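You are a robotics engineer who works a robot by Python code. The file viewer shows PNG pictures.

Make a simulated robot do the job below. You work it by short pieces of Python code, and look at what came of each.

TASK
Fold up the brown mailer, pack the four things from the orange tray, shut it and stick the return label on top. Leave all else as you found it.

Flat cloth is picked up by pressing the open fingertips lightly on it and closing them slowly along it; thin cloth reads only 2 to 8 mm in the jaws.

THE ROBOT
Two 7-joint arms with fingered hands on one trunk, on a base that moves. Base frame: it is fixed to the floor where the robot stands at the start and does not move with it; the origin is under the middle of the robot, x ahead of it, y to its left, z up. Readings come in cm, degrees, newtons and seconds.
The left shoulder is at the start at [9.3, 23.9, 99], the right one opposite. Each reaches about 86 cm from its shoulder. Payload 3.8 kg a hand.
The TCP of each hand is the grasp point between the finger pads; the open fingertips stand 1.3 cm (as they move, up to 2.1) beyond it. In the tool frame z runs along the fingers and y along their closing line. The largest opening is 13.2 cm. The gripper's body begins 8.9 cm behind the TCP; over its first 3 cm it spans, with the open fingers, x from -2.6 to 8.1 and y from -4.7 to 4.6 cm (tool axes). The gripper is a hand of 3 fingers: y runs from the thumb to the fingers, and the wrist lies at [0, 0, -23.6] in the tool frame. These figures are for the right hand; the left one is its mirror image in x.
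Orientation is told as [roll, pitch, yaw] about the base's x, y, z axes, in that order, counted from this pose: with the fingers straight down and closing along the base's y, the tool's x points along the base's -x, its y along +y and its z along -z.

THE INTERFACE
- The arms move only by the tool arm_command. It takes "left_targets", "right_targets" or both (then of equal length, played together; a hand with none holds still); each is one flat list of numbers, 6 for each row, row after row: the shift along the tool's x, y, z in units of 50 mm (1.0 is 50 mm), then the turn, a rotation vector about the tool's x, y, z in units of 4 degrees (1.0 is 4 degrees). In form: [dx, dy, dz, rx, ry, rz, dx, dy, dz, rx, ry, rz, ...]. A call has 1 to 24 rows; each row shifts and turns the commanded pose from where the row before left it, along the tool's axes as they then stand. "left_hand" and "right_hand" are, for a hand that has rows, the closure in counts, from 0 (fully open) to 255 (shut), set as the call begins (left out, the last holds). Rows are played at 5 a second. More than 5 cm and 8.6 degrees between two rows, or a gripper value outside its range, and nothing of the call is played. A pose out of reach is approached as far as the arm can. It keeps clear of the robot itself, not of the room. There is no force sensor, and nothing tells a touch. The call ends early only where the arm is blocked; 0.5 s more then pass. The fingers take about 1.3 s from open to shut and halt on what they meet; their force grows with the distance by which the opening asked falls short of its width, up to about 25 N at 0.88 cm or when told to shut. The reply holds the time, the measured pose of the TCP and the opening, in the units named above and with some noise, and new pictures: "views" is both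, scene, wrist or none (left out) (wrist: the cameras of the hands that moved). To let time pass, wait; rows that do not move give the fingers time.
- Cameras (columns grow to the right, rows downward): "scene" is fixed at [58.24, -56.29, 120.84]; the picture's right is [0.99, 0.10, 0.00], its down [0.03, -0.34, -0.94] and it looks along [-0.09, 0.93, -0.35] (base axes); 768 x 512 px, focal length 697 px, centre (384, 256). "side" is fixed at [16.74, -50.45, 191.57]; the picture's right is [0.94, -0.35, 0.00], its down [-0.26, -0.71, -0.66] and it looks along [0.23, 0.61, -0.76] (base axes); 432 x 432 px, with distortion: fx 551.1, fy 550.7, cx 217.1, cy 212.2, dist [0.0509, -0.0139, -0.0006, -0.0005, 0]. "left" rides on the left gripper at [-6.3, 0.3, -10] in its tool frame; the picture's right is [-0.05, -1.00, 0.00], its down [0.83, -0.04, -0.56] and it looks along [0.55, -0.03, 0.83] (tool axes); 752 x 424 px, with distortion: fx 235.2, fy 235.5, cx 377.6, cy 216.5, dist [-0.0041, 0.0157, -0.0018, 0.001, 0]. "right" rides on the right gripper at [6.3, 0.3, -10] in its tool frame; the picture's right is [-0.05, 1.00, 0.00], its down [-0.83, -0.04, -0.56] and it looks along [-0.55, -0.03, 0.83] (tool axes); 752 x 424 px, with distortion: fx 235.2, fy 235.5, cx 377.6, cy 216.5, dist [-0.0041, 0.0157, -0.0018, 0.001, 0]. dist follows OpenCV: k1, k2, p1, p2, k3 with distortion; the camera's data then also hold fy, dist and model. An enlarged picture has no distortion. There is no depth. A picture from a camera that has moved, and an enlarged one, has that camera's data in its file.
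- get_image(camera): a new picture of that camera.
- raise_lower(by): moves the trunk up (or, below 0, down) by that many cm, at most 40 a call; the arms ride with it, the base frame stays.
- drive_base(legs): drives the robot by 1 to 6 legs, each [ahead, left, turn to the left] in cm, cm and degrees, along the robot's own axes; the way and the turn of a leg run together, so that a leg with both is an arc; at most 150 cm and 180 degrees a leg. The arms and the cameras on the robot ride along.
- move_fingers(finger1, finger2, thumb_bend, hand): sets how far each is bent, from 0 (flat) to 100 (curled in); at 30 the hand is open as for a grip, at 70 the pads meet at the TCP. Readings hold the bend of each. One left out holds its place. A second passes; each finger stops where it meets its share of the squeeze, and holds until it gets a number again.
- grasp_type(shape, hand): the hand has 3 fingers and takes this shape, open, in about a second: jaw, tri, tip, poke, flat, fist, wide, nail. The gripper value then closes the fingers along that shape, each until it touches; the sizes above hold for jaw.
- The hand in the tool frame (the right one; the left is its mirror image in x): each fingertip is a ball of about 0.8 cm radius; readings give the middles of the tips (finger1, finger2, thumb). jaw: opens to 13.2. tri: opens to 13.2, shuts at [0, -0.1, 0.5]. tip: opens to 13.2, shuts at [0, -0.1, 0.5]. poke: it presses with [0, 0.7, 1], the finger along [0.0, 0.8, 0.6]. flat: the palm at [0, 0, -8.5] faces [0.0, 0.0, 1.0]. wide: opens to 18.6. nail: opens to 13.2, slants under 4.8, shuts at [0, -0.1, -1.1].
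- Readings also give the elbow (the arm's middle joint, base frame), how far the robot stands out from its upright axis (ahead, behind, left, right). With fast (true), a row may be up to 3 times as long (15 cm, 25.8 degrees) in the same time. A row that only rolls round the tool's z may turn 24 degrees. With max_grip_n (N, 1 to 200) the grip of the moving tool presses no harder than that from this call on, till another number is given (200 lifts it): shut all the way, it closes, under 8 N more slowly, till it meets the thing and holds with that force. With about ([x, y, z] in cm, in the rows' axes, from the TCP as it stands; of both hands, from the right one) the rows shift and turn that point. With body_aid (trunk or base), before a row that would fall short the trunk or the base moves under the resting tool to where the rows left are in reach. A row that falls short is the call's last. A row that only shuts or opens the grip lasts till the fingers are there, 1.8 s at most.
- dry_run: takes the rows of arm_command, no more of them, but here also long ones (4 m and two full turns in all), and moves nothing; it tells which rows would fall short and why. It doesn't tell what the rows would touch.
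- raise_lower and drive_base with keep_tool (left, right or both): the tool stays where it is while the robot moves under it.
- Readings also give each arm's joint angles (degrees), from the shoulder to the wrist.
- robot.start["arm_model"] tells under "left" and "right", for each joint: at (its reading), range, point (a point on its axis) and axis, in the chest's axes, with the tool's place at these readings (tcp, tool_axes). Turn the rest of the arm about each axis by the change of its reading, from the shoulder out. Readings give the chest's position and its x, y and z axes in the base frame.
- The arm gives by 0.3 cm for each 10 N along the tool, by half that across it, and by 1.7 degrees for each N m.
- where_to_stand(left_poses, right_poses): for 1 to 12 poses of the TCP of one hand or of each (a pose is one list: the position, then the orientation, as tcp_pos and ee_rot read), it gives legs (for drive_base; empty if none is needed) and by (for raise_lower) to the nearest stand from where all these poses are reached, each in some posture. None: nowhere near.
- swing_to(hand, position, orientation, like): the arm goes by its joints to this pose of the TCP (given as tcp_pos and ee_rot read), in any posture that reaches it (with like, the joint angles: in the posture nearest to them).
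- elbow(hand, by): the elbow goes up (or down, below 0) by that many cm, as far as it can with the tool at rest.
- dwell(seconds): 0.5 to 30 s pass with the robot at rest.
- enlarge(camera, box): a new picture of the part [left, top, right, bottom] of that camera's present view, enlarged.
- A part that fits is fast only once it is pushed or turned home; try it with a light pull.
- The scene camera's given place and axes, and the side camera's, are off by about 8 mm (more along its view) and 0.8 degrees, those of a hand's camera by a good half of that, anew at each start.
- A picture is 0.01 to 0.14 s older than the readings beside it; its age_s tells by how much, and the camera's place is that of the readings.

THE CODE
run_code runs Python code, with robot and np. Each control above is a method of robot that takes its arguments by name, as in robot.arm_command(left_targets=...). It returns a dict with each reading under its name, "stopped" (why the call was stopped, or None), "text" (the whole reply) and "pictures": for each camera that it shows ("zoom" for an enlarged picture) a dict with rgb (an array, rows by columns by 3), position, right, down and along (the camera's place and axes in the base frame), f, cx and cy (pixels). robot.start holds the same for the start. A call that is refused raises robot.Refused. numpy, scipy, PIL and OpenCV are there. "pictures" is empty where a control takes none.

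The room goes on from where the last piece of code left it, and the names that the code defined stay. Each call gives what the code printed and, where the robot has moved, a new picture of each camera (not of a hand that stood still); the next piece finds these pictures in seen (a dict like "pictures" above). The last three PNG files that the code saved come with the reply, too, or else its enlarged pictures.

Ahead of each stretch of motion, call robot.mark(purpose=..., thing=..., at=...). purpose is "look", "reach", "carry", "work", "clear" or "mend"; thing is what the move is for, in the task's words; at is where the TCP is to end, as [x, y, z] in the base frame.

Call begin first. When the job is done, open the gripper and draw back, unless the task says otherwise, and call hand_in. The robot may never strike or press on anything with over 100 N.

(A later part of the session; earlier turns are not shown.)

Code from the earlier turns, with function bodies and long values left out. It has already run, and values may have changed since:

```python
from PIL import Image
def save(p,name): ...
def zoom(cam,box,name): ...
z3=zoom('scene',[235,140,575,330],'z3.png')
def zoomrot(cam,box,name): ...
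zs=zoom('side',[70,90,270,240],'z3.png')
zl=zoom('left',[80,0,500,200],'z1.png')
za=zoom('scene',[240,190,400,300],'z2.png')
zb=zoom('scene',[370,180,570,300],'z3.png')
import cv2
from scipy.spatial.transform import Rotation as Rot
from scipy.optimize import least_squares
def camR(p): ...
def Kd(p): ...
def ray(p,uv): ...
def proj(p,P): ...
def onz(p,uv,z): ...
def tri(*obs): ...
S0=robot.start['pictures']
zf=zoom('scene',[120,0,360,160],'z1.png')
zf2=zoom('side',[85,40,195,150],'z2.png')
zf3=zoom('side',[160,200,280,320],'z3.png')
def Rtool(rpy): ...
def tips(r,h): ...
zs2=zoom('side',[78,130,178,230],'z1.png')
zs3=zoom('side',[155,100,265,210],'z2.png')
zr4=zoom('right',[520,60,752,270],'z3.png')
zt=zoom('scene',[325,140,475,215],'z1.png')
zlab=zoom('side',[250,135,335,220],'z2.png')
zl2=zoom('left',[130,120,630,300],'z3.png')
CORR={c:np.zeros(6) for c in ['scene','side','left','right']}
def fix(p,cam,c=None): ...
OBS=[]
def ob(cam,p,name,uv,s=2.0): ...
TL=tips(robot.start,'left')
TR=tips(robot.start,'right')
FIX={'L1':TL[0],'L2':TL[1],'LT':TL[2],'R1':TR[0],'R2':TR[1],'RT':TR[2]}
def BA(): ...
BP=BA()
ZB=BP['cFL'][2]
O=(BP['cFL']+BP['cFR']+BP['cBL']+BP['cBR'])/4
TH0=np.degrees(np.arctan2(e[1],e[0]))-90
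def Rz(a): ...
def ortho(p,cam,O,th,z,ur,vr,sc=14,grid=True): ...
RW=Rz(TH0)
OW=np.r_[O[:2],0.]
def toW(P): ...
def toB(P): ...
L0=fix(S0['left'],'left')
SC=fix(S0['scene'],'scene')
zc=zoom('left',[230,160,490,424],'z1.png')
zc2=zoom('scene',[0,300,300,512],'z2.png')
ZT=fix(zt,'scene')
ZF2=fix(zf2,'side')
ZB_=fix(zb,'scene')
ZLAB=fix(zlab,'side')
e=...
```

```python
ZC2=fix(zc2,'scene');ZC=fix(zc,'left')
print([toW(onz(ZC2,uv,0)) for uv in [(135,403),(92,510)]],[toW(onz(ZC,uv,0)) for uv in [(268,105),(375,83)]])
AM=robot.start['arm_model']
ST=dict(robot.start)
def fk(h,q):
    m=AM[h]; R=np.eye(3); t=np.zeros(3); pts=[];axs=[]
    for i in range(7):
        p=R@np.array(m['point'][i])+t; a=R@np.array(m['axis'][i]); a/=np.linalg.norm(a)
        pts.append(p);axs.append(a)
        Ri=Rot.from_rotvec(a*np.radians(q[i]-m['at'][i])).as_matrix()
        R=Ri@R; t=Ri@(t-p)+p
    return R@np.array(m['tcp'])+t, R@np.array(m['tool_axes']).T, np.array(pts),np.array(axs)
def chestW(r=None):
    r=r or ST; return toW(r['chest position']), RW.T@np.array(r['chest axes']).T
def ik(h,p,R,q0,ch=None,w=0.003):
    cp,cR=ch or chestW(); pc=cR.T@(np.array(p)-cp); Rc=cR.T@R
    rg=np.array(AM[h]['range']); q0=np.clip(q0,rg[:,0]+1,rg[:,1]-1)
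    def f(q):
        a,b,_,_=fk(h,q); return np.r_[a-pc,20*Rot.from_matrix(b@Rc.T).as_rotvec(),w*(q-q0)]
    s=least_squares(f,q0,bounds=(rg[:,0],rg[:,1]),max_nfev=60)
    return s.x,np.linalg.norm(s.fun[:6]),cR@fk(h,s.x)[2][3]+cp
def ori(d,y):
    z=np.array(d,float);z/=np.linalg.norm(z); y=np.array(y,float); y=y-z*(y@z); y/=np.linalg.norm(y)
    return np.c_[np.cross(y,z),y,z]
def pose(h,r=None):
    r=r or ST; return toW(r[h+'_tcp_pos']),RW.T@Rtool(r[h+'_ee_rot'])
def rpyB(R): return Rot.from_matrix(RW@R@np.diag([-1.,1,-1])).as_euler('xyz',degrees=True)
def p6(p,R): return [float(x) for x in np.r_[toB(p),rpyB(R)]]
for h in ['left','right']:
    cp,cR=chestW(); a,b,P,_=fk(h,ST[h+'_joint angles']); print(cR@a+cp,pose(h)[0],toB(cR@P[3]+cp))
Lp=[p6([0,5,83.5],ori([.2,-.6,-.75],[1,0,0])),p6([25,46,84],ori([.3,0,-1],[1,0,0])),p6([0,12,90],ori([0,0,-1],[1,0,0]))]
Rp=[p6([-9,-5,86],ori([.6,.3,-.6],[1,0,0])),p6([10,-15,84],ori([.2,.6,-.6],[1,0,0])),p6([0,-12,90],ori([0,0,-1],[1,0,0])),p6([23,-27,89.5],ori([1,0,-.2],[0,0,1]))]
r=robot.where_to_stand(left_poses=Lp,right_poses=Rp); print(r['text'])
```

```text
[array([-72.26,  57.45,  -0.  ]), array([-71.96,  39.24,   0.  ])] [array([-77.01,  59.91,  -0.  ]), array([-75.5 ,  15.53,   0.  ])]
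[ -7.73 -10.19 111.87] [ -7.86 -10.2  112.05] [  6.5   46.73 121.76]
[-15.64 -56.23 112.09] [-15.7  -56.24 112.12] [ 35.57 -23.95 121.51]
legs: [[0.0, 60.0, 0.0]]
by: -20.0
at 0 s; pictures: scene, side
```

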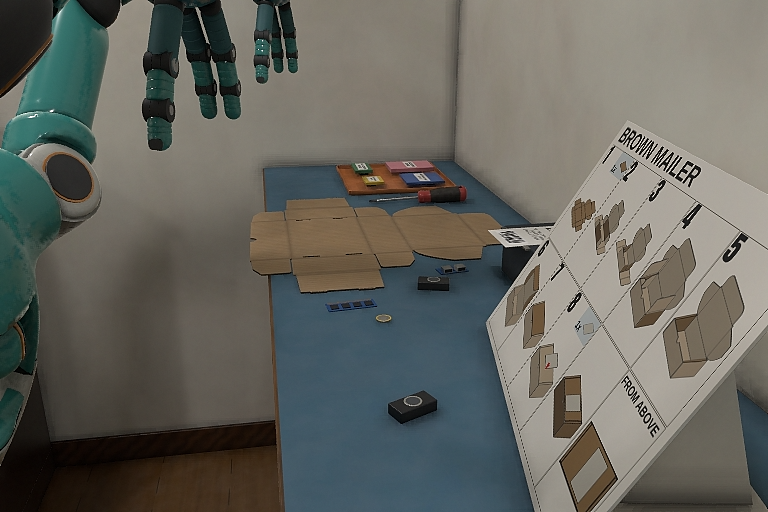

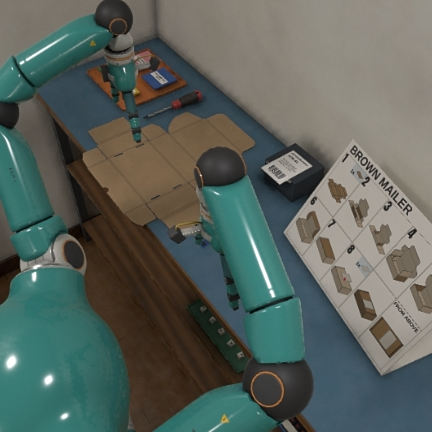

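```python
def upd(r,quiet=False):
    global ST
    ST=r
    if not quiet: show()
    return r
def show():
    r=ST
    if r.get('stopped'): print('STOPPED',r['stopped'])
    for h in ['left','right']:
        p,R=pose(h); print(h,'p',p,'z',R[:,2],'y',R[:,1],'w',r[h+'_width'],'q',np.array(r[h+'_joint angles']).round(0),'elb',toW(r[h+'_elbow']).round(0))
robot.mark(purpose='reach',thing='brown mailer',at=[33,49,124])
r=upd(robot.raise_lower(by=13)); print(r['text'])
```

```text
left p [ -7.78 -10.29 124.85] z [-0.  0. -1.] y [0.26 0.97 0.  ] w 13.19 q [ 36. 132.   3.  79. -51. 115. -86.] elb [-33.  -4. 134.]
right p [-15.63 -56.22 125.04] z [-0. -0. -1.] y [ 0.26  0.97 -0.  ] w 13.2 q [ 141.   37.  -61.   78.  122. -115.   -5.] elb [-27. -80. 135.]
t: 2.7
left_tcp_pos: [32.95, 48.7, 124.85]
left_ee_rot: [0.1, 0.1, 0.0]
left_width: 13.19
left_shape: jaw
left_bend: [30.0, 30.0, 30.0]
left_fingertips: [[-1.16, 7.3, 0.47], [1.14, 7.44, 0.51], [-0.01, -7.45, 0.44]]
left_joint angles: [36.1, 132.0, 3.3, 79.2, -51.0, 115.1, -86.1]
left_elbow: [6.82, 48.25, 134.08]
right_tcp_pos: [37.18, 2.3, 125.04]
right_ee_rot: [-0.1, 0.0, 0.0]
right_width: 13.2
right_shape: jaw
right_bend: [30.0, 30.0, 30.0]
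right_fingertips: [[1.2, 7.38, 0.5], [-1.2, 7.45, 0.49], [0.02, -7.43, 0.4]]
right_joint angles: [141.4, 36.6, -61.2, 77.6, 122.4, -115.2, -5.0]
right_elbow: [32.36, -23.37, 134.51]
trunk travel left (down, up): [-43.0, 5.2]
robot x, y, heading: [-0.12, 0.27, 0.1]
stands out: [42.0, 28.0, 57.1, 30.8]
chest position: [1.95, 0.05, 113.42]
chest axes: [[0.9447, 0.0, -0.3281], [0.0, 1.0, 0.0], [0.3281, 0.0, 0.9447]]
at 3 s; pictures: scene, right, left, side
```

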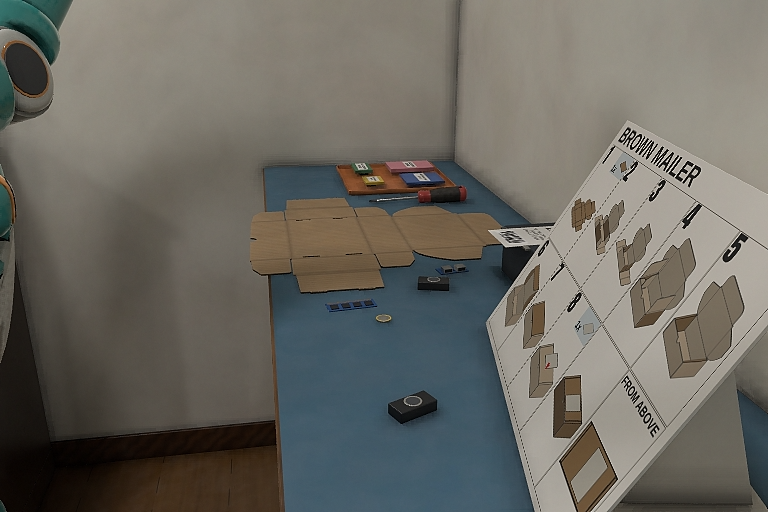

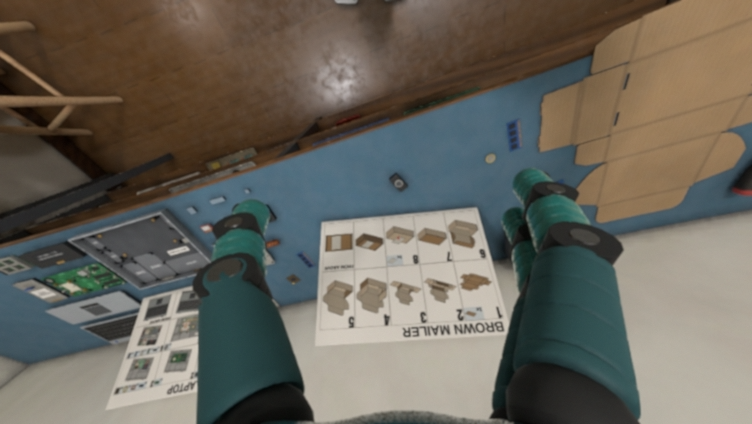

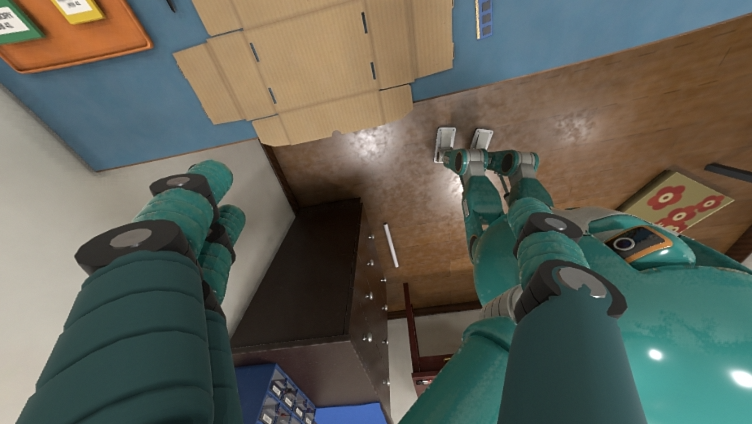

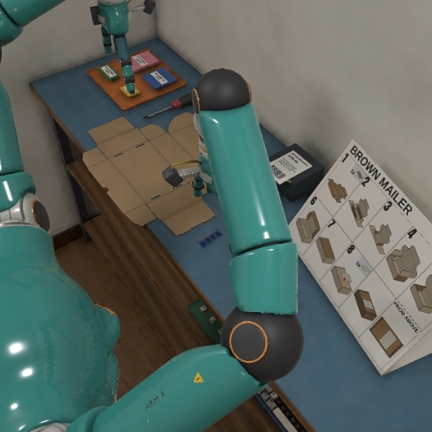

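```python
def chest_at(u,v,yaw=0,z=113.4,x=1.95,bow=19.15):
    R=Rz(yaw); return np.array([u,v,0])+R@np.array([x,0,z]), R@Rot.from_euler('y',bow,degrees=True).as_matrix()
def allik(h,p,R,ch,n=14):
    rng=np.random.default_rng(0); out={}
    rg=np.array(AM[h]['range']); mid=rg.mean(1)
    for i in range(n):
        q0=np.r_[40,35,0,80,rng.uniform(-150,150),rng.choice([-70,70]),rng.uniform(-150,150)]
        q,e,el=ik(h,p,R,q0,ch)
        if e<0.3:
            q0=q.copy(); q0[:4]=[30,35,0,80]; q,e,el=ik(h,p,R,q0,ch)
            out[(np.sign(q[5]),np.sign(q[4]))]=(q.round(0),el.round(0))
    return out
ch=chest_at(-39,-2)
tests=[('left',[0,5,83.5],[.1,-.7,-.7],[1,0,0]),('left',[0,12,90],[0,0,-1],[1,0,0]),('left',[0,12,90],[0,0,-1],[0,-1,0]),('left',[0,12,90],[0,0,-1],[0,1,0]),('left',[25,46,84],[.3,0,-1],[1,0,0]),
('right',[-9,-5,86],[.5,.4,-.7],[1,0,0]),('right',[0,-12,90],[0,0,-1],[1,0,0]),('right',[0,-12,90],[0,0,-1],[0,1,0]),('right',[0,-12,90],[0,0,-1],[0,-1,0]),('right',[23,-27,89.5],[1,0,-.2],[0,0,1]),('right',[28,-10,83],[.4,0,-1],[0,1,0])]
for h,p,d,y in tests:
    print(h,p,d,y)
    for k,v in allik(h,p,ori(d,y),ch,8).items(): print('    ',v)
```

```text
left [0, 5, 83.5] [0.1, -0.7, -0.7] [1, 0, 0]
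     (array([  33.,   39.,  -16.,  125., -109.,   79., -127.]), array([-23.,  40.,  88.]))
     (array([ 115.,   68., -128.,  126.,   21.,    0.,  139.]), array([ -8.,  42., 122.]))
     (array([  29.,   14.,   -0.,  125.,   59., -103.,   42.]), array([-25.,  29.,  82.]))
left [0, 12, 90] [0, 0, -1] [1, 0, 0]
     (array([  70.,   48.,  -38.,  124., -102.,  115., -100.]), array([ -8.,  38., 102.]))
left [0, 12, 90] [0, 0, -1] [0, -1, 0]
     (array([  70.,   48.,  -37.,  124.,   78., -115.,  -10.]), array([ -8.,  38., 102.]))
     (array([  70.,   48.,  -38.,  124., -102.,  115.,  170.]), array([ -8.,  38., 102.]))
left [0, 12, 90] [0, 0, -1] [0, 1, 0]
     (array([  70.,   48.,  -38.,  124.,   78., -115.,  170.]), array([ -8.,  38., 102.]))
     (array([  70.,   48.,  -38.,  124., -102.,  115.,  -10.]), array([ -8.,  38., 102.]))
left [25, 46, 84] [0.3, 0, -1] [1, 0, 0]
     (array([ 65.,  34.,  28.,  59.,  12., -98., -21.]), array([-8., 35., 97.]))
     (array([ 74.,  23.,  52.,  59., 164.,  98., 144.]), array([-5., 29., 98.]))
     (array([  79.,   71.,  -63.,   61.,  -92.,   64., -172.]), array([-12.,  46., 111.]))
right [-9, -5, 86] [0.5, 0.4, -0.7] [1, 0, 0]
right [0, -12, 90] [0, 0, -1] [1, 0, 0]
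     (array([  75.,   43.,  -43.,  121.,   78., -114.,   85.]), array([ -5., -39., 102.]))
     (array([  74.,   42.,  -42.,  121., -103.,  115.,  -96.]), array([ -6., -39., 102.]))
right [0, -12, 90] [0, 0, -1] [0, 1, 0]
     (array([  74.,   42.,  -42.,  121.,   77., -115.,   -6.]), array([ -6., -39., 102.]))
     (array([  74.,   42.,  -41.,  121., -103.,  115.,  172.]), array([ -6., -39., 101.]))
right [0, -12, 90] [0, 0, -1] [0, -1, 0]
     (array([  74.,   42.,  -42.,  121., -103.,  115.,   -6.]), array([ -6., -39., 102.]))
right [23, -27, 89.5] [1, 0, -0.2] [0, 0, 1]
     (array([  31.,   40.,  -20.,  114.,  164.,   49., -123.]), array([-24., -45.,  88.]))
     (array([ 27.,  16.,  -1., 114.,  -6., -43.,  21.]), array([-27., -34.,  82.]))
right [28, -10, 83] [0.4, 0, -1] [0, 1, 0]
     (array([ 72.,   3.,  -3.,  66.,   2., -95., -69.]), array([ -7., -20.,  95.]))
     (array([  73.,   12.,  -16.,   67., -164.,   94.,  120.]), array([ -6., -24.,  96.]))
     (array([ 73.,  -7.,  16.,  67., 164.,  94.,  99.]), array([ -8., -15.,  95.]))
at 3 s; pictures: none, as the robot has not moved
```

```python
tests=[('left',[0,5,83.5],[.1,-.7,-.7],[1,0,0]),('left',[0,12,90],[0,0,-1],[1,0,0]),('left',[25,46,84],[.3,0,-1],[1,0,0]),
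('right',[-9,-5,86],[.4,.4,-.7],[1,0,0]),('right',[0,-12,90],[0,0,-1],[1,0,0]),('right',[10,-12,84],[0.2,.6,-.6],[0,1,0]),('right',[23,-27,89.5],[1,0,-.2],[0,0,1]),('right',[28,-10,83],[.4,0,-1],[0,1,0])]
for u in (-44,-49):
  ch=chest_at(u,-1); print('STAND',u)
  for h,p,d,y in tests:
    print(h,p,d,y)
    for k,v in allik(h,p,ori(d,y),ch,6).items(): print('    ',*v)
```

```text
STAND -44
left [0, 5, 83.5] [0.1, -0.7, -0.7] [1, 0, 0]
     [  47.   52.  -33.  115.  -99.   62. -126.] [-21.  44.  95.]
     [129. -23. 147. 115. 123. 100. 111.] [-15.  -1. 116.]
     [ 43.  44. -24. 115.  76. -72.  52.] [-23.  42.  91.]
left [0, 12, 90] [0, 0, -1] [1, 0, 0]
left [25, 46, 84] [0.3, 0, -1] [1, 0, 0]
     [ 79.  34.  31.  35.   2. -86. -23.] [ -9.  34. 104.]
     [ 83.  30.  49.  35. 164.  85. 150.] [ -8.  32. 104.]
     [  77.   46.  -10.   34. -137.   81.  169.] [-11.  38. 105.]
right [-9, -5, 86] [0.4, 0.4, -0.7] [1, 0, 0]
right [0, -12, 90] [0, 0, -1] [1, 0, 0]
right [10, -12, 84] [0.2, 0.6, -0.6] [0, 1, 0]
     [ 47.  42. -18.  98.  77. -71. -63.] [-20. -43.  92.]
     [  47.   42.  -18.   98. -103.   71.  117.] [-21. -43.  92.]
     [105. -23. 112. 100. 142. 110.  28.] [-13.  -5. 106.]
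right [23, -27, 89.5] [1, 0, -0.2] [0, 0, 1]
     [  43.   49.  -32.  104.  164.   46. -109.] [-23. -46.  93.]
     [ 37.  38. -18. 104. -12. -43.  53.] [-25. -42.  88.]
right [28, -10, 83] [0.4, 0, -1] [0, 1, 0]
     [ 82.  10. -12.  46.  15. -83. -67.] [ -8. -21. 101.]
     [  83.   11.  -14.   46. -162.   83.  115.] [ -8. -21. 101.]
     [ 83.  -3.  22.  46. 164.  83.  99.] [-10. -15. 100.]
STAND -49
left [0, 5, 83.5] [0.1, -0.7, -0.7] [1, 0, 0]
     [ 114.   61. -122.  104.   -7.   15.  172.] [-15.  39. 120.]
     [ 118.   58. -130.  104. -164.  -15.  -28.] [-15.  38. 122.]
     [123. -23. 137. 104. 126. 101. 120.] [-19.   0. 113.]
     [ 54.  49. -35. 104.  85. -63.  48.] [-24.  42.  96.]
left [0, 12, 90] [0, 0, -1] [1, 0, 0]
left [25, 46, 84] [0.3, 0, -1] [1, 0, 0]
right [-9, -5, 86] [0.4, 0.4, -0.7] [1, 0, 0]
     [  38.   27.  -28.  139. -148.   96. -111.] [-30. -36.  86.]
     [  29.   -0.  -14.  138.   16. -109.   40.] [-37. -23.  81.]
right [0, -12, 90] [0, 0, -1] [1, 0, 0]
right [10, -12, 84] [0.2, 0.6, -0.6] [0, 1, 0]
     [ 54.  38. -17.  85.  77. -73. -70.] [-22. -40.  93.]
     [  54.   38.  -17.   85. -103.   73.  110.] [-22. -40.  93.]
     [ 86. -19.  82.  86. 164. 113.  50.] [-18.  -9.  99.]
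right [23, -27, 89.5] [1, 0, -0.2] [0, 0, 1]
     [ 54.  52. -43.  93. 164.  43. -98.] [-24. -45.  97.]
     [ 44.  36. -19.  92. -10. -38.  51.] [-27. -40.  89.]
right [28, -10, 83] [0.4, 0, -1] [0, 1, 0]
at 3 s; pictures: none, as the robot has not moved
```

```python
def ik(h,p,R,q0,ch=None,w=0.003):
    cp,cR=ch or chestW(); pc=cR.T@(np.array(p)-cp); Rc=cR.T@R
    rg=np.array(AM[h]['range']); q=np.clip(np.array(q0,float),rg[:,0]+1,rg[:,1]-1)
    for ww in (w,w/20):
        qq=q.copy()
        def f(q):
            a,b,_,_=fk(h,q); return np.r_[a-pc,20*Rot.from_matrix(b@Rc.T).as_rotvec(),ww*(q-qq)]
        s=least_squares(f,q,bounds=(rg[:,0],rg[:,1]),max_nfev=60); q=s.x
    return s.x,np.linalg.norm(s.fun[:6]),cR@fk(h,s.x)[2][3]+cp
STAND=np.array([-46.,-1,0])
def pre(p,R):   # pose now that becomes (p,R) after the drive
    x,y,hd=ST['robot x, y, heading']; r0=toW([0,0,0]); Rr=Rz(-TH0)
    return r0+Rr@(np.array(p)-STAND),Rr@R
RR0=ori([.35,.35,-.87],[1,0,0]); RL0=ori([.1,-.7,-.7],[1,0,0])
pr,Rr=pre([-8,-10,98],RR0); pl,Rl=pre([0,9,98],RL0)
qr,e,el=ik('right',pr,Rr,[55,45,-35,115,70,-95,60]); print(qr,e,el)
ql,e,el=ik('left',pl,Rl,[55,45,-35,110,80,-70,50]); print(ql,e,el)
a=p6(pr,Rr); robot.mark(purpose='reach',thing='brown mailer',at=a[:3])
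upd(robot.swing_to(hand='right',position=a[:3],orientation=a[3:],like=[float(x) for x in qr]))
a=p6(pl,Rl); robot.mark(purpose='reach',thing='brown mailer',at=a[:3])
upd(robot.swing_to(hand='left',position=a[:3],orientation=a[3:],like=[float(x) for x in ql]))
r=upd(robot.grasp_type(shape='nail',hand='right')); print(r['text'])
```

```text
[  66.28   47.6   -22.67  143.33   71.19 -106.27   91.15] 1.39969572762601e-09 [-33.49 -96.45 100.6 ]
[ 57.98  57.97 -19.24 115.94  95.98 -76.51  59.54] 1.1146476149653911e-10 [-15.22 -10.38 101.44]
left p [ -7.8  -10.29 124.9 ] z [ 0.  0. -1.] y [0.26 0.97 0.  ] w 13.19 q [ 36. 132.   4.  79. -51. 115. -86.] elb [-33.  -4. 134.]
right p [-17.82 -67.36  98.09] z [ 0.43  0.24 -0.87] y [ 0.87 -0.37  0.33] w 13.2 q [  69.   52.  -26.  144.   73. -102.   93.] elb [-33. -98. 103.]
left p [ -5.2  -51.1   98.01] z [-0.09 -0.71 -0.7 ] y [ 0.98 -0.19  0.07] w 13.19 q [ 58.  58. -19. 116.  96. -76.  59.] elb [-15. -10. 102.]
right p [-17.79 -67.32  98.07] z [ 0.43  0.24 -0.87] y [ 0.87 -0.37  0.33] w 13.2 q [  69.   52.  -26.  144.   73. -101.   93.] elb [-33. -98. 103.]
left p [ -5.17 -51.1   98.02] z [-0.09 -0.71 -0.7 ] y [ 0.98 -0.19  0.07] w 13.19 q [ 58.  58. -19. 116.  96. -76.  59.] elb [-15. -10. 101.]
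right p [-17.78 -67.35  98.07] z [ 0.43  0.24 -0.87] y [ 0.87 -0.37  0.33] w 13.2 q [  69.   52.  -26.  144.   73. -101.   93.] elb [-33. -98. 103.]
t: 11.9
left_tcp_pos: [45.97, 9.94, 98.02]
left_ee_rot: [6.0, -45.0, -90.5]
left_width: 13.19
left_shape: jaw
left_bend: [30.0, 30.0, 30.0]
left_fingertips: [[-1.16, 7.3, 0.47], [1.14, 7.44, 0.51], [-0.01, -7.45, 0.44]]
left_joint angles: [57.9, 58.2, -19.2, 116.2, 96.2, -76.3, 59.3]
left_elbow: [25.71, 46.87, 101.26]
right_tcp_pos: [37.96, -9.01, 98.07]
right_ee_rot: [20.5, 21.7, -90.0]
right_width: 13.2
right_shape: nail
right_bend: [30.0, 30.0, 30.0]
right_fingertips: [[1.2, 7.38, 0.5], [-1.2, 7.45, 0.49], [0.02, -7.43, 0.4]]
right_joint angles: [68.9, 52.1, -26.4, 143.6, 72.9, -101.4, 93.3]
right_elbow: [30.74, -42.56, 102.64]
trunk travel left (down, up): [-43.0, 5.2]
robot x, y, heading: [-0.12, 0.27, 0.1]
stands out: [54.4, 28.0, 54.6, 50.3]
chest position: [1.95, 0.05, 113.43]
chest axes: [[0.9447, 0.0, -0.3278], [0.0, 1.0, 0.0], [0.3278, 0.0, 0.9447]]
at 12 s; pictures: scene, right, left, side
```

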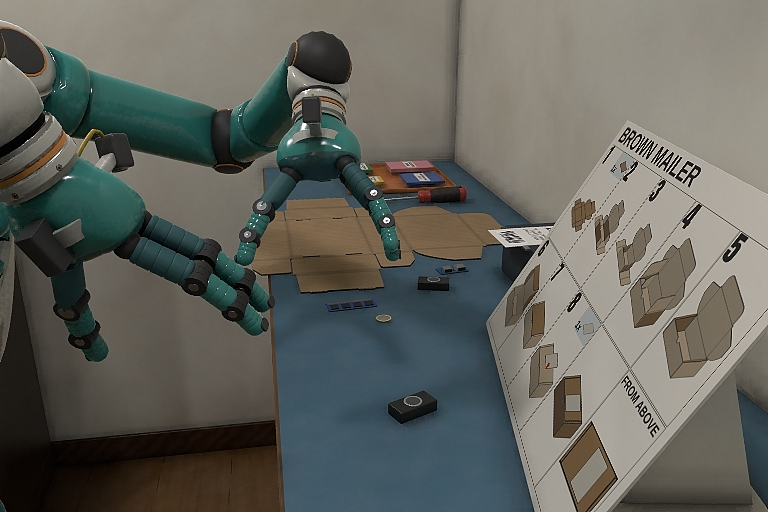

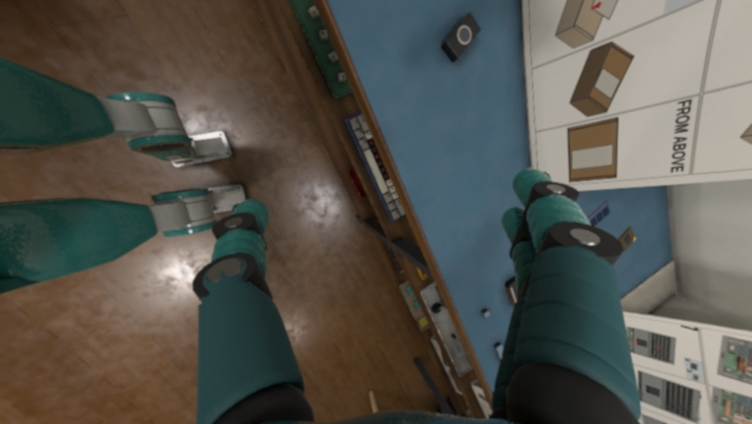

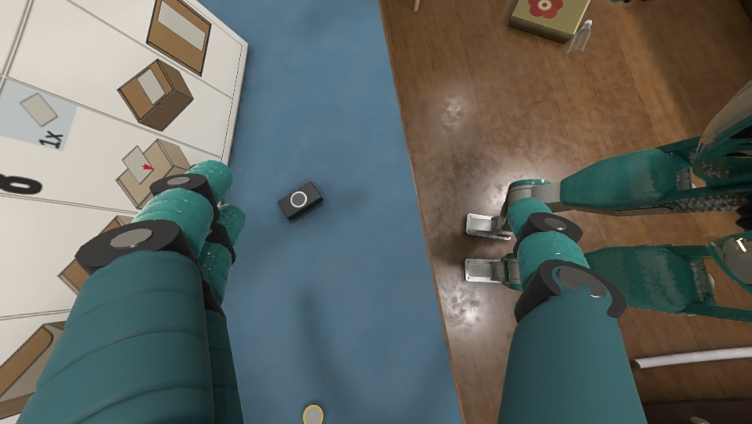

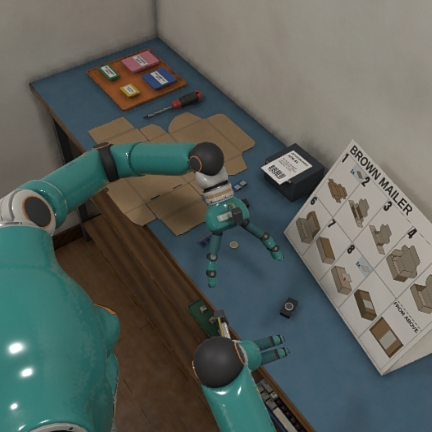

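```python
def mark_pts(p,cam,P,name,labels=None):
    im=np.asarray(p['rgb']).astype(np.uint8).copy()
    im=np.clip(im*1.4,0,255).astype(np.uint8)
    for i,uv in enumerate(proj(fix(p,cam),toB(np.atleast_2d(P)))):
        if abs(uv).max()<3000:
            cv2.drawMarker(im,(int(round(uv[0])),int(round(uv[1]))),(255,255,0),cv2.MARKER_CROSS,7,1)
            if labels: cv2.putText(im,str(labels[i]),(int(uv[0])+4,int(uv[1])-4),0,.4,(255,255,0),1)
    Image.fromarray(im).save(name)
def tipsW(h,r=None): return toW(tips(r or ST,h))
za1=zoom('scene',[0,100,330,380],'z1.png'); p,R=pose('right')
mark_pts(za1,'scene',np.vstack([tipsW('right'),p+R@[6.3,.3,-10],p+R@[0,0,-8.9],p+R@[0,0,-13.8]]),'z1.png')
za2=zoom('scene',[215,20,425,280],'z2.png'); p,R=pose('left')
mark_pts(za2,'scene',np.vstack([tipsW('left'),p+R@[-6.3,.3,-10],p+R@[0,0,-8.9],p+R@[0,0,-13.8]]),'z2.png')
za3=zoom('scene',[170,255,298,340],'z3.png')
mark_pts(za3,'scene',tipsW('right'),'z3.png')
```

```text
at 12 s; pictures: z1.png, z2.png, z3.png
```

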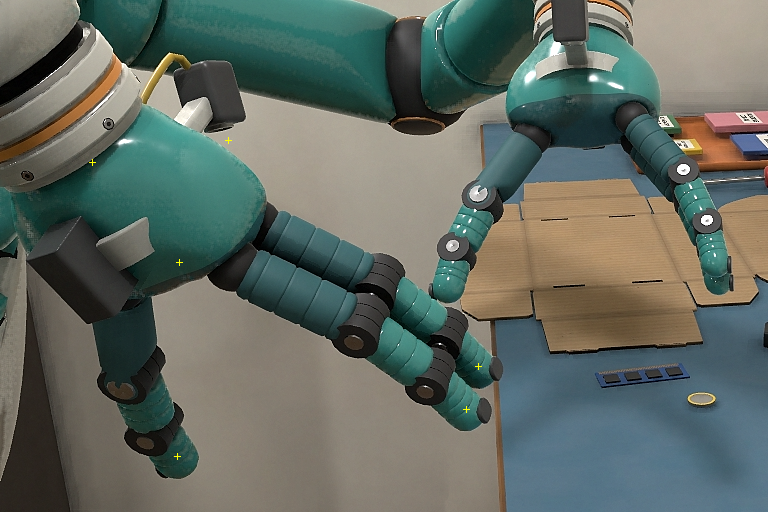

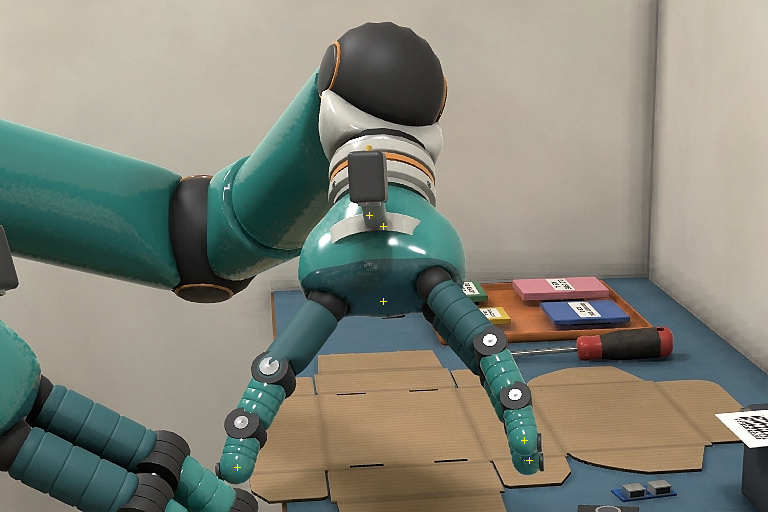

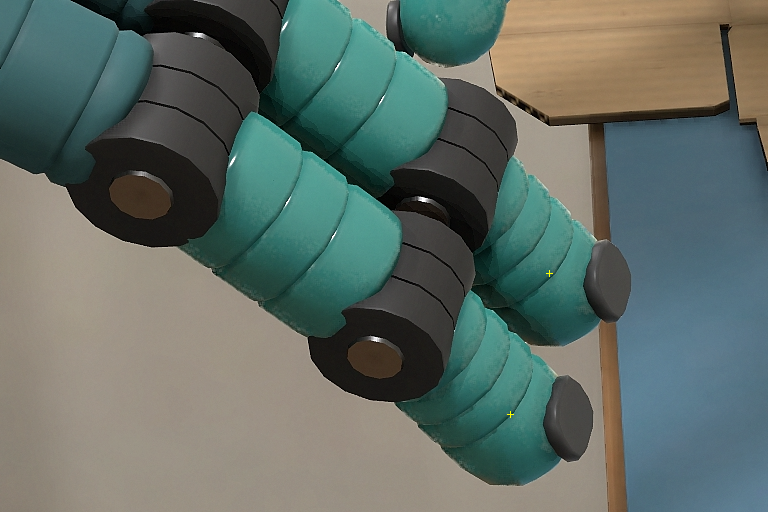

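```python
from scipy.spatial.transform import Slerp
CMD={h:pose(h) for h in ['left','right']}
def sync(hs=('left','right')):
    for h in hs: CMD[h]=pose(h)
def interp(a,b,t):
    rv=Rot.from_matrix(a[1].T@b[1]).as_rotvec()
    return (np.array(a[0])+(np.array(b[0])-np.array(a[0]))*t, a[1]@Rot.from_rotvec(rv*t).as_matrix())
def ang(A,B): return np.degrees(Rot.from_matrix(A.T@B).magnitude())
def plan(L=None,R=None,step=3.0,astep=7.0,start=None):
    W={h:w for h,w in (('left',L),('right',R)) if w}
    n=max(len(w) for w in W.values()); cur=dict(start or CMD); out={h:[] for h in W}
    for i in range(n):
        st=step[i] if hasattr(step,'__len__') else step
        tg={h:(cur[h] if i>=len(w) or w[i] is None else (np.array(w[i][0],float),cur[h][1] if w[i][1] is None else w[i][1])) for h,w in W.items()}
        k=max(1,*[int(np.ceil(max(np.linalg.norm(tg[h][0]-cur[h][0])/st,ang(cur[h][1],tg[h][1])/astep)-1e-6)) for h in W])
        for h in W:
            out[h]+= [interp(cur[h],tg[h],(j+1)/k) for j in range(k)]; cur[h]=tg[h]
    return out
def rows(c,seq):
    o=[]
    for p,R in seq:
        o+=list(c[1].T@(p-c[0])/5)+list(np.degrees(Rot.from_matrix(c[1].T@R).as_rotvec())/4); c=(p,R)
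    return [round(float(x),5) for x in o]
def dry(P):
    n=len(next(iter(P.values()))); idx=np.unique(np.round(np.linspace(0,n-1,min(n,24))).astype(int))
    r=robot.dry_run(**{h+'_targets':rows(CMD[h],[P[h][i] for i in idx]) for h in P}); print(r['text'][:900]); return r
def play(P,lh=None,rh=None,quiet=False,**kw):
    n=len(next(iter(P.values()))); k=int(np.ceil(n/24)); ed=np.round(np.linspace(0,n,k+1)).astype(int)
    for a,b in zip(ed[:-1],ed[1:]):
        args={h+'_targets':rows(CMD[h],P[h][a:b]) for h in P}
        if lh is not None: args['left_hand']=int(lh)
        if rh is not None: args['right_hand']=int(rh)
        r=upd(robot.arm_command(**args,**kw),True)
        for h in P: CMD[h]=P[h][b-1]
        if r.get('stopped'):
            print('STOPPED in rows',a,b,r['text'][:500]); show(); sync(tuple(P)); raise RuntimeError('stopped')
    if not quiet:
        show()
        for h in P: print(' err',h,pose(h)[0]-CMD[h][0],round(ang(pose(h)[1],CMD[h][1]),1))
    return r
def go(L=None,R=None,step=3.0,astep=7.0,**kw): return play(plan(L,R,step,astep),**kw)
def cnt(w): return int(np.clip(round(255*(1-w/13.2)),0,255))
def mark(purpose,thing,p): robot.mark(purpose=purpose,thing=thing,at=[float(x) for x in toB(p)])
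def legto(u,v,yaw):
    x,y,hd=ST['robot x, y, heading']; d=Rz(hd).T@(toB([u,v,0])-np.array([x,y,0])); turn=yaw+TH0-hd
    d=Rz(turn/2).T@d; s=1 if abs(turn)<1e-3 else np.radians(turn/2)/np.sin(np.radians(turn/2))
    return [float(d[0]*s),float(d[1]*s),float(turn)]
leg=legto(-44,-7,7); print(leg)
mark('reach','brown mailer',[0,8,98])
r=upd(robot.drive_base(legs=[leg])); sync(); print(r['robot x, y, heading'],toW(r['robot x, y, heading'][:2]+[0]),r['stands out'])
```

```text
[5.377608017630164, 42.299455438742484, 21.806644871929628]
left p [ 0.63  8.81 98.04] z [ 0.18 -0.69 -0.7 ] y [0.98 0.18 0.07] w 13.19 q [ 58.  58. -19. 116.  96. -76.  59.] elb [-23.  43. 101.]
right p [ -4.96 -11.01  98.1 ] z [ 0.31  0.38 -0.87] y [ 0.95 -0.02  0.33] w 13.2 q [  69.   52.  -26.  144.   73. -102.   93.] elb [ -9. -45. 103.]
[-3.3, 42.82, 21.5] [-44.32  -6.65   0.  ] [54.4, 28.0, 54.6, 50.3]
at 16 s; pictures: scene, right, left, side
```

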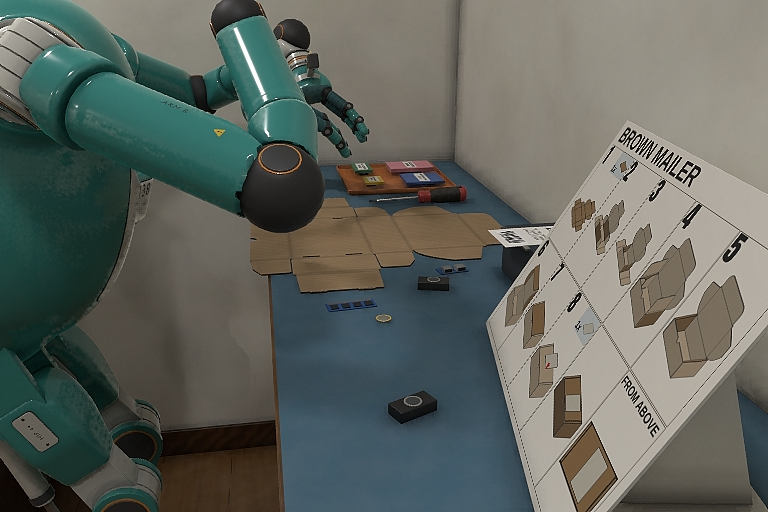

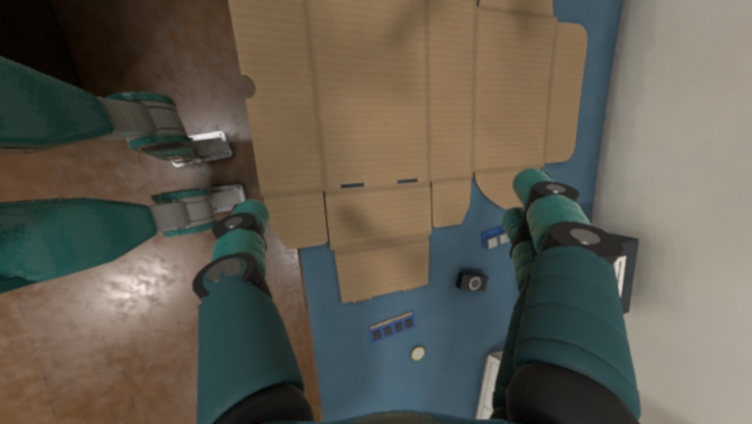

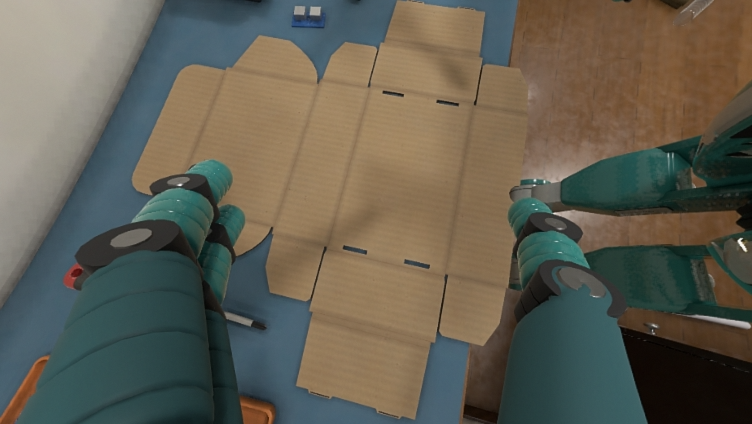

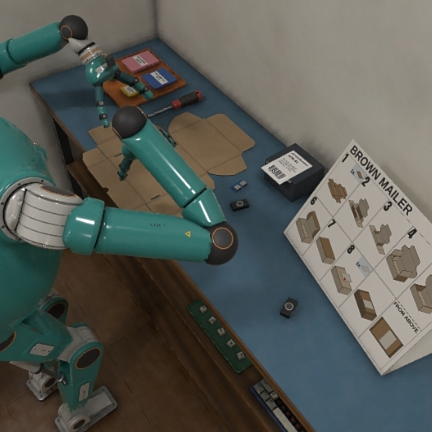

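```python
P1={k:v for k,v in seen.items()}
zA=zoom('left',[255,0,545,165],'z1.png'); zB=zoom('left',[255,225,545,424],'z2.png'); zC=zoom('right',[230,130,560,320],'z3.png')
names=list(BP)
for z,c,n in ((zA,'left','z1.png'),(zB,'left','z2.png'),(zC,'right','z3.png')):
    uv=proj(fix(z,c),np.array([BP[k] for k in names]))
    print(c,{k:tuple(int(round(x)) for x in u) for k,u in zip(names,uv) if 0<u[0]<752 and 0<u[1]<424})
```

```text
left {'RinB': (370, 1), 'RinF': (595, 33), 'RoB': (328, 105), 'RoF': (591, 146), 'cBR': (296, 217), 'cFR': (571, 266), 'dR1': (95, 101), 'dR2': (15, 88), 'fwR': (709, 294), 'sRBb': (332, 234), 'sRBf': (385, 244), 'sRFb': (472, 258), 'sRFf': (528, 269)}
left {'LinB': (152, 347), 'LinF': (404, 419), 'LoB': (180, 186), 'LoF': (448, 256), 'cBL': (216, 51), 'cFL': (474, 112), 'fwL': (605, 140), 'sLBb': (255, 50), 'sLBf': (304, 64), 'sLFb': (386, 81), 'sLFf': (437, 95)}
right {'RinB': (445, 340), 'RinF': (255, 384), 'RoB': (453, 232), 'RoF': (229, 269), 'cBR': (451, 118), 'cFR': (214, 138), 'dR1': (613, 176), 'dR2': (664, 169), 'fwR': (75, 147), 'lidR': (698, 83), 'sRBb': (420, 111), 'sRBf': (377, 114), 'sRFb': (302, 121), 'sRFf': (252, 124)}
at 16 s; pictures: z1.png, z2.png, z3.png
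```

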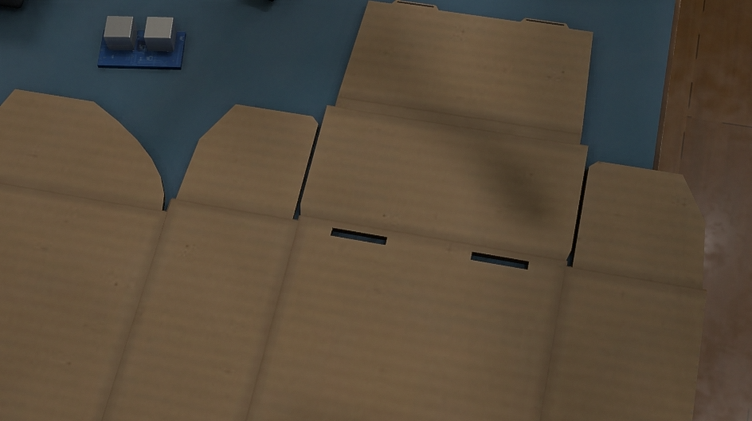

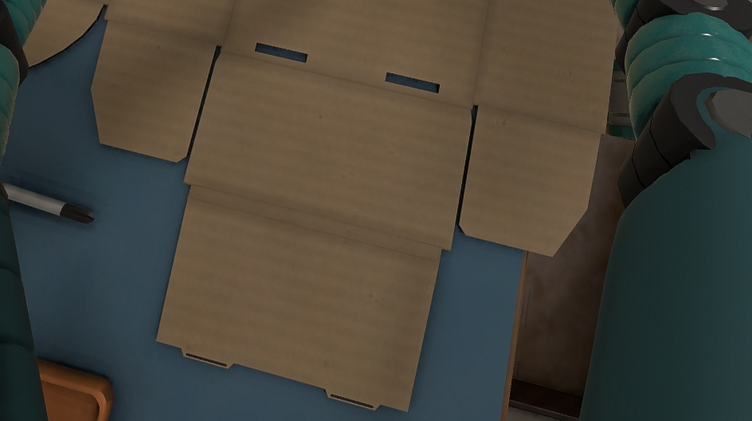

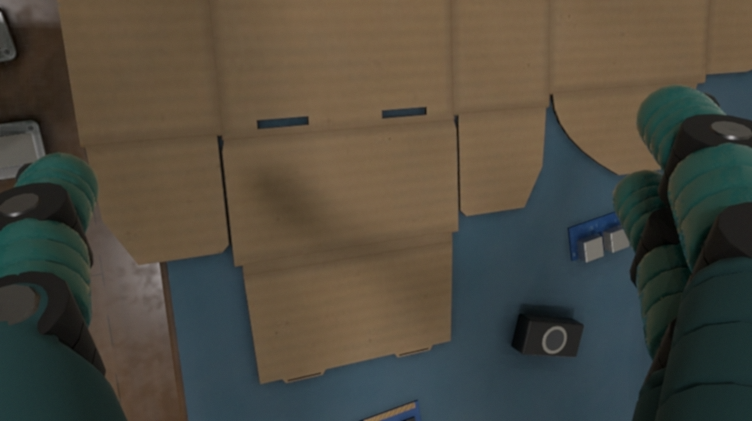

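```python
for n,uv in dict(RinB=(369,1),RinF=(593,32),RoB=(328,106),RoF=(588,146),cBR=(296,219),cFR=(570,266),dR1=(94,102),dR2=(15,89),fwR=(706,290),sRBb=(332,233),sRBf=(386,241),sRFb=(471.5,257),sRFf=(528,266)).items(): ob('left',zA,n,uv,1.5)
for n,uv in dict(LinB=(157,341),LinF=(408,411),LoB=(184,183),LoF=(451,251),cBL=(219,46),cFL=(476,105),fwL=(606,134),sLBb=(256,47),sLBf=(307,58),sLFb=(386.5,77),sLFf=(439,89)).items(): ob('left',zB,n,uv,1.5)
for n,uv in dict(RinB=(451,341),RinF=(260,383),RoB=(458,231),RoF=(235,266),cBR=(456,115),cFR=(220,136),dR1=(617,174),fwR=(80,146),lidR=(705,82),sRBb=(426,111),sRBf=(382,114),sRFb=(308,121),sRFf=(258,124)).items(): ob('right',zC,n,uv,2)
BP=BA(); print(CORR)
O2=toW((BP['cFL']+BP['cFR']+BP['cBL']+BP['cBR'])/4); print(O2)
for k,v in BP.items(): print(k,(toW(v)-O2)[:2],end='; ')
Image.fromarray(ortho(P1['left'],'left',toB(O2),TH0,O2[2],(-16,34),(-27,27),18)).save('z1.png')
```

```text
bad left L1 [15.65 -2.91]
bad right RT [ 5.44 -1.75]
bad right lidR [-4.21 -0.01]
z 82.33798479815498 0.0675311601069428 rms 0.5144144590685028
{'scene': array([-0.21, -0.66, -0.22,  0.16, -0.88,  0.82]), 'side': array([-0.29, -0.45,  0.09, -0.29, -0.19,  0.19]), 'left': array([-0.13, -0.35,  0.06, -0.17,  0.02,  0.61]), 'right': array([-0.08, -0.19, -0.06, -0.7 , -0.3 , -0.68])}
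[ 0.04 -0.06 82.34]
LinB [ 6.07 24.67]; LinF [-6.04 24.69]; LoB [ 6.8  17.56]; LoF [-6.75 17.6 ]; RinB [  6.03 -24.73]; RinF [ -6.11 -24.74]; RoB [  6.75 -17.6 ]; RoF [ -6.82 -17.63]; cBL [ 6.85 10.61]; cBR [  6.85 -10.61]; cFL [-6.84 10.61]; cFR [ -6.86 -10.6 ]; dL1 [23.54 15.46]; dR1 [ 19.05 -15.48]; dR2 [ 23.56 -15.51]; fwL [-13.34  10.53]; fwR [-13.36 -10.49]; lidL [26.39  9.51]; lidR [26.26 -9.76]; notch [-12.28  -0.11]; sLBb [ 4.89 10.16]; sLBf [ 2.15 10.21]; sLFb [-2.15 10.18]; sLFf [-4.87 10.22]; sRBb [  4.87 -10.12]; sRBf [  2.15 -10.12]; sRFb [ -2.15 -10.14]; sRFf [ -4.87 -10.12];
at 16 s; pictures: z1.png
```

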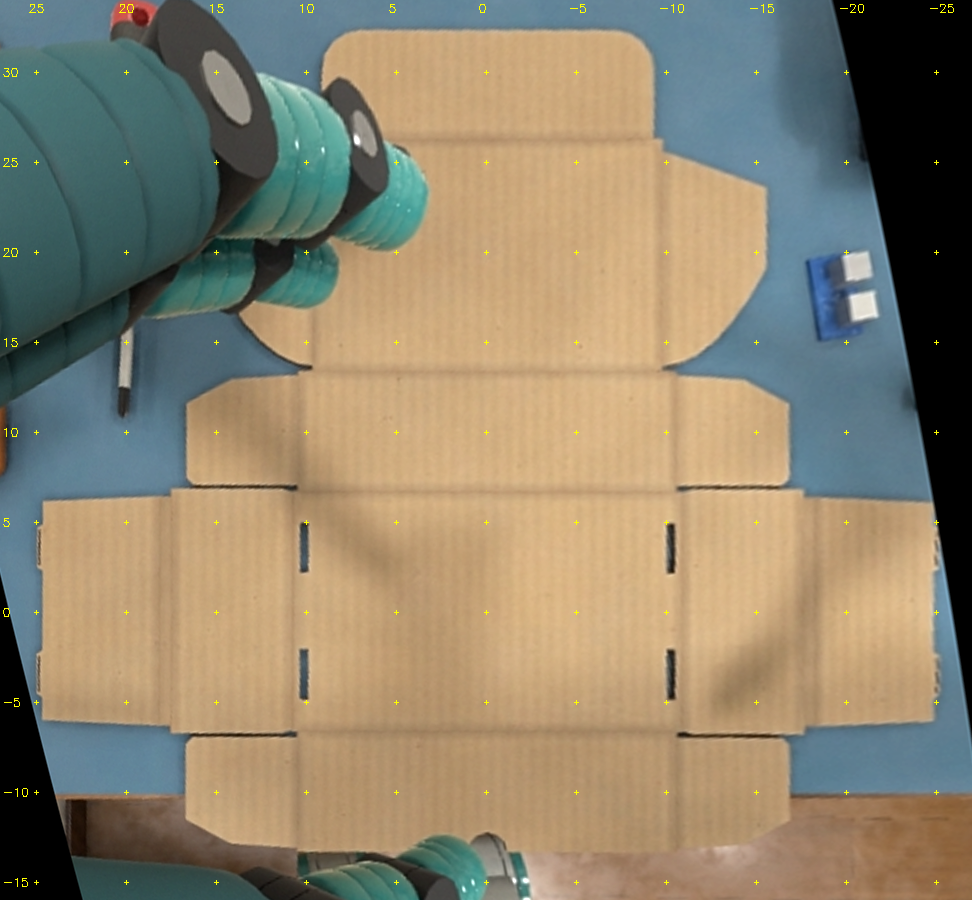

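```python
ZT0=82.03; TK=0.3
def Rx(a): return Rot.from_euler('x',a,degrees=True).as_matrix()
def Ry(a): return Rot.from_euler('y',a,degrees=True).as_matrix()
def T(R=np.eye(3),p=(0,0,0)):
    M=np.eye(4);M[:3,:3]=R;M[:3,3]=p;return M
def hinge(R,p): return T(np.eye(3),p)@T(R)@T(np.eye(3),-np.array(p,float))
BOX=dict(u=0.04,v=-0.06,yaw=0.,z=82.18,pitch=0.,F=0.,B=0.,lid=0.,tuck=0.,eFL=0.,eFR=0.,eBL=0.,eBR=0.,dL=0.,dR=0.,oL=0.,oR=0.,bL=0.,bR=0.,iL=0.,iR=0.)
def frames(b):
    F={}; F['base']=T(Rz(b['yaw'])@Ry(b['pitch']),[b['u'],b['v'],b['z']])
    F['F']=F['base']@hinge(Ry(b['F']),[-6.7,0,0]); F['B']=F['base']@hinge(Ry(-b['B']),[6.7,0,0])
    F['lid']=F['B']@hinge(Ry(-b['lid']),[13.4,0,0]); F['tuck']=F['lid']@hinge(Ry(-b['tuck']),[26.35,0,0])
    for n,s in (('L',1),('R',-1)):
        F['eF'+n]=F['F']@hinge(Rx(s*b['eF'+n]),[0,s*10.5,0]); F['eB'+n]=F['B']@hinge(Rx(s*b['eB'+n]),[0,s*10.5,0])
        F['d'+n]=F['lid']@hinge(Rx(s*b['d'+n]),[0,s*9.6,0])
        F['o'+n]=F['base']@hinge(Rx(s*b['o'+n]),[0,s*10.85,0]); F['b'+n]=F['o'+n]@hinge(Rx(s*b['b'+n]),[0,s*17.55,0]); F['i'+n]=F['b'+n]@hinge(Rx(s*b['i'+n]),[0,s*18.25,0])
    return F
POLY={'base':[(-6.7,-10.85),(6.7,-10.85),(6.7,10.85),(-6.7,10.85)],'F':[(-6.7,-10.5),(-13.35,-10.5),(-13.35,10.5),(-6.7,10.5)],'B':[(6.7,-10.5),(13.4,-10.5),(13.4,10.5),(6.7,10.5)],
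 'lid':[(13.4,-9.65),(26.35,-9.65),(26.35,9.65),(13.4,9.65)],'tuck':[(26.35,-9.25),(30.6,-9.25),(31.9,-8.7),(32.4,-7.4),(32.4,7.4),(31.9,8.7),(30.6,9.25),(26.35,9.25)]}
for n,s in (('L',1),('R',-1)):
    e=[(7.0,10.5),(7.0,16.3),(7.4,16.7),(11.4,16.7),(12.85,14.3),(13.1,10.5)]
    POLY['eB'+n]=[(a,s*b) for a,b in e]; POLY['eF'+n]=[(-a,s*b) for a,b in e]
    POLY['d'+n]=[(a,s*b) for a,b in [(13.6,9.6),(13.9,11),(15.2,12.8),(17,14.4),(19.05,15.5),(23.55,15.5),(25.7,9.6)]]
    POLY['o'+n]=[(-6.78,s*10.85),(6.78,s*10.85),(6.78,s*17.55),(-6.78,s*17.55)]
    POLY['b'+n]=[(-6.35,s*17.55),(6.35,s*17.55),(6.35,s*18.25),(-6.35,s*18.25)]
    POLY['i'+n]=[(-6.35,s*18.25),(6.35,s*18.25),(6.05,s*24.7),(-6.05,s*24.7)]
def bp(b,panel,u,v,w=0,F=None): return ((F or frames(b))[panel]@[u,v,w,1])[:3]
def overlay(p,cam,b=None,name=None,extra=None,gain=1.35,up=1):
    b=b or BOX; F=frames(b); q=fix(p,cam); im=np.clip(np.asarray(p['rgb'])*gain,0,255).astype(np.uint8).copy()
    if up!=1: im=cv2.resize(im,None,fx=up,fy=up,interpolation=cv2.INTER_CUBIC)
    Rc=camR(q)
    def line(a,c,col):
        P=toB(a+(c-a)*np.linspace(0,1,6)[:,None])
        if (((P-q['position'])@Rc[2])<1).any(): return
        uv=(proj(q,P)+.5)*up-.5
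        if abs(uv).max()<4000: cv2.polylines(im,[np.round(uv*8).astype(np.int32)],False,col,1,cv2.LINE_AA,3)
    for k,pl in POLY.items():
        P=[bp(b,k,u,v,0,F) for u,v in pl]
        for i in range(len(P)): line(P[i],P[(i+1)%len(P)],(255,255,0))
    for s in (1,-1):
        for t in (1,-1): line(bp(b,'base',t*2.15,s*10.15,.15,F),bp(b,'base',t*4.87,s*10.15,.15,F),(255,0,255))
    if extra is not None:
        for uv in proj(q,toB(np.atleast_2d(extra))):
            if abs(uv).max()<3000: cv2.drawMarker(im,(int(uv[0]*up),int(uv[1]*up)),(255,0,0),cv2.MARKER_CROSS,9,1)
    if name: Image.fromarray(im).save(name)
    return im
SCc=fix(P1['scene'],'scene')
def onv(q,uv,v):
    o,d=ray(q,uv); o=toW(o); d=d@RW; return o+d*(v-o[1])/d[1]
print([onv(SCc,uv,-7) for uv in [(148,190),(135,240),(110,285)]])
for phi,dv in [(45,.25),(35,.35),(25,.35),(35,.55)]:
    R=Ry(-phi)@ori([0,dv,-np.sqrt(1-dv*dv)],[1,0,0]); print(phi,dv,R[:,2],'wrist',np.array([-11,-5,82.5])-23.6*R[:,2])
    dry(plan(R=[([-13,-5,86],R),([-12.5,-5,82.5],R)]))
```

```text
[array([-28.2 ,  -7.  ,  93.75]), array([-31.09,  -7.  ,  85.69]), array([-35.83,  -7.  ,  78.29])]
45 0.25 [ 0.68  0.25 -0.68] wrist [-27.16 -10.9   98.66]
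right hand would fall short: row 1, 2, 3, 4, 5, 6, 7, 8 (row 1: joint 4, 6 at its end (1 is at the shoulder); short by 2.2 cm and 4.0 degrees; no clear posture reaches the last pose from here; it does with the base -10.0 cm ahead and 0.0 to the left; it does with the tool turned by [-6.0, 13.0, 3.0] degrees about the base axes; with body_aid the robot looks for a place from which the rows are in reach)
right fingertips at the last pose, as now bent (base frame): [[31.8, 55.2, 87.5], [32.8, 53.1, 87.1], [22.1, 51.4, 76.8]]
35 0.35 [ 0.54  0.35 -0.77] wrist [-23.68 -13.26 100.61]
right hand would fall short: row 1, 2, 3, 4, 5, 6, 7 (row 1: joint 4 at its end (1 is at the shoulder); short by 2.3 cm and 2.0 degrees; the last pose is in reach with the trunk moved by 5.0 cm; with body_aid the robot looks for a place from which the rows are in reach)
right fingertips at the last pose, as now bent (base frame): [[32.5, 55.4, 86.6], [33.6, 53.4, 85.9], [21.2, 51.2, 77.8]]
25 0.35 [ 0.4   0.35 -0.85] wrist [-20.34 -13.26 102.54]
right hand would fall short: row 1, 2, 3, 4, 5, 6 (row 1: joint 4, 6 at its end (1 is at the shoulder); short by 1.8 cm and 1.0 degrees; the last pose is in reach with the trunk moved by 5.0 cm; with body_aid the robot looks for a place from which the rows are in reach)
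right fingertips at the last pose, as now bent (base frame): [[33.1, 55.6, 85.5], [34.0, 53.5, 84.7], [20.5, 51.0, 78.9]]
35 0.55 [ 0.48  0.55 -0.68] wrist [-22.31 -17.98  98.65]
right hand would fall short: row 1, 2, 3, 4, 5, 6, 7, 8 (row 1: joint 4, 6 at its end (1 is at the shoulder); short by 2.3 cm and 3.0 degrees; the last pose is in reach with the trunk moved by 5.0 cm; with body_aid the robot looks for a place from which the rows are in reach)
right fingertips at the last pose, as now bent (base frame): [[32.4, 55.3, 86.8], [33.6, 53.6, 85.8], [21.2, 51.3, 77.8]]
at 16 s; pictures: scene, side
```

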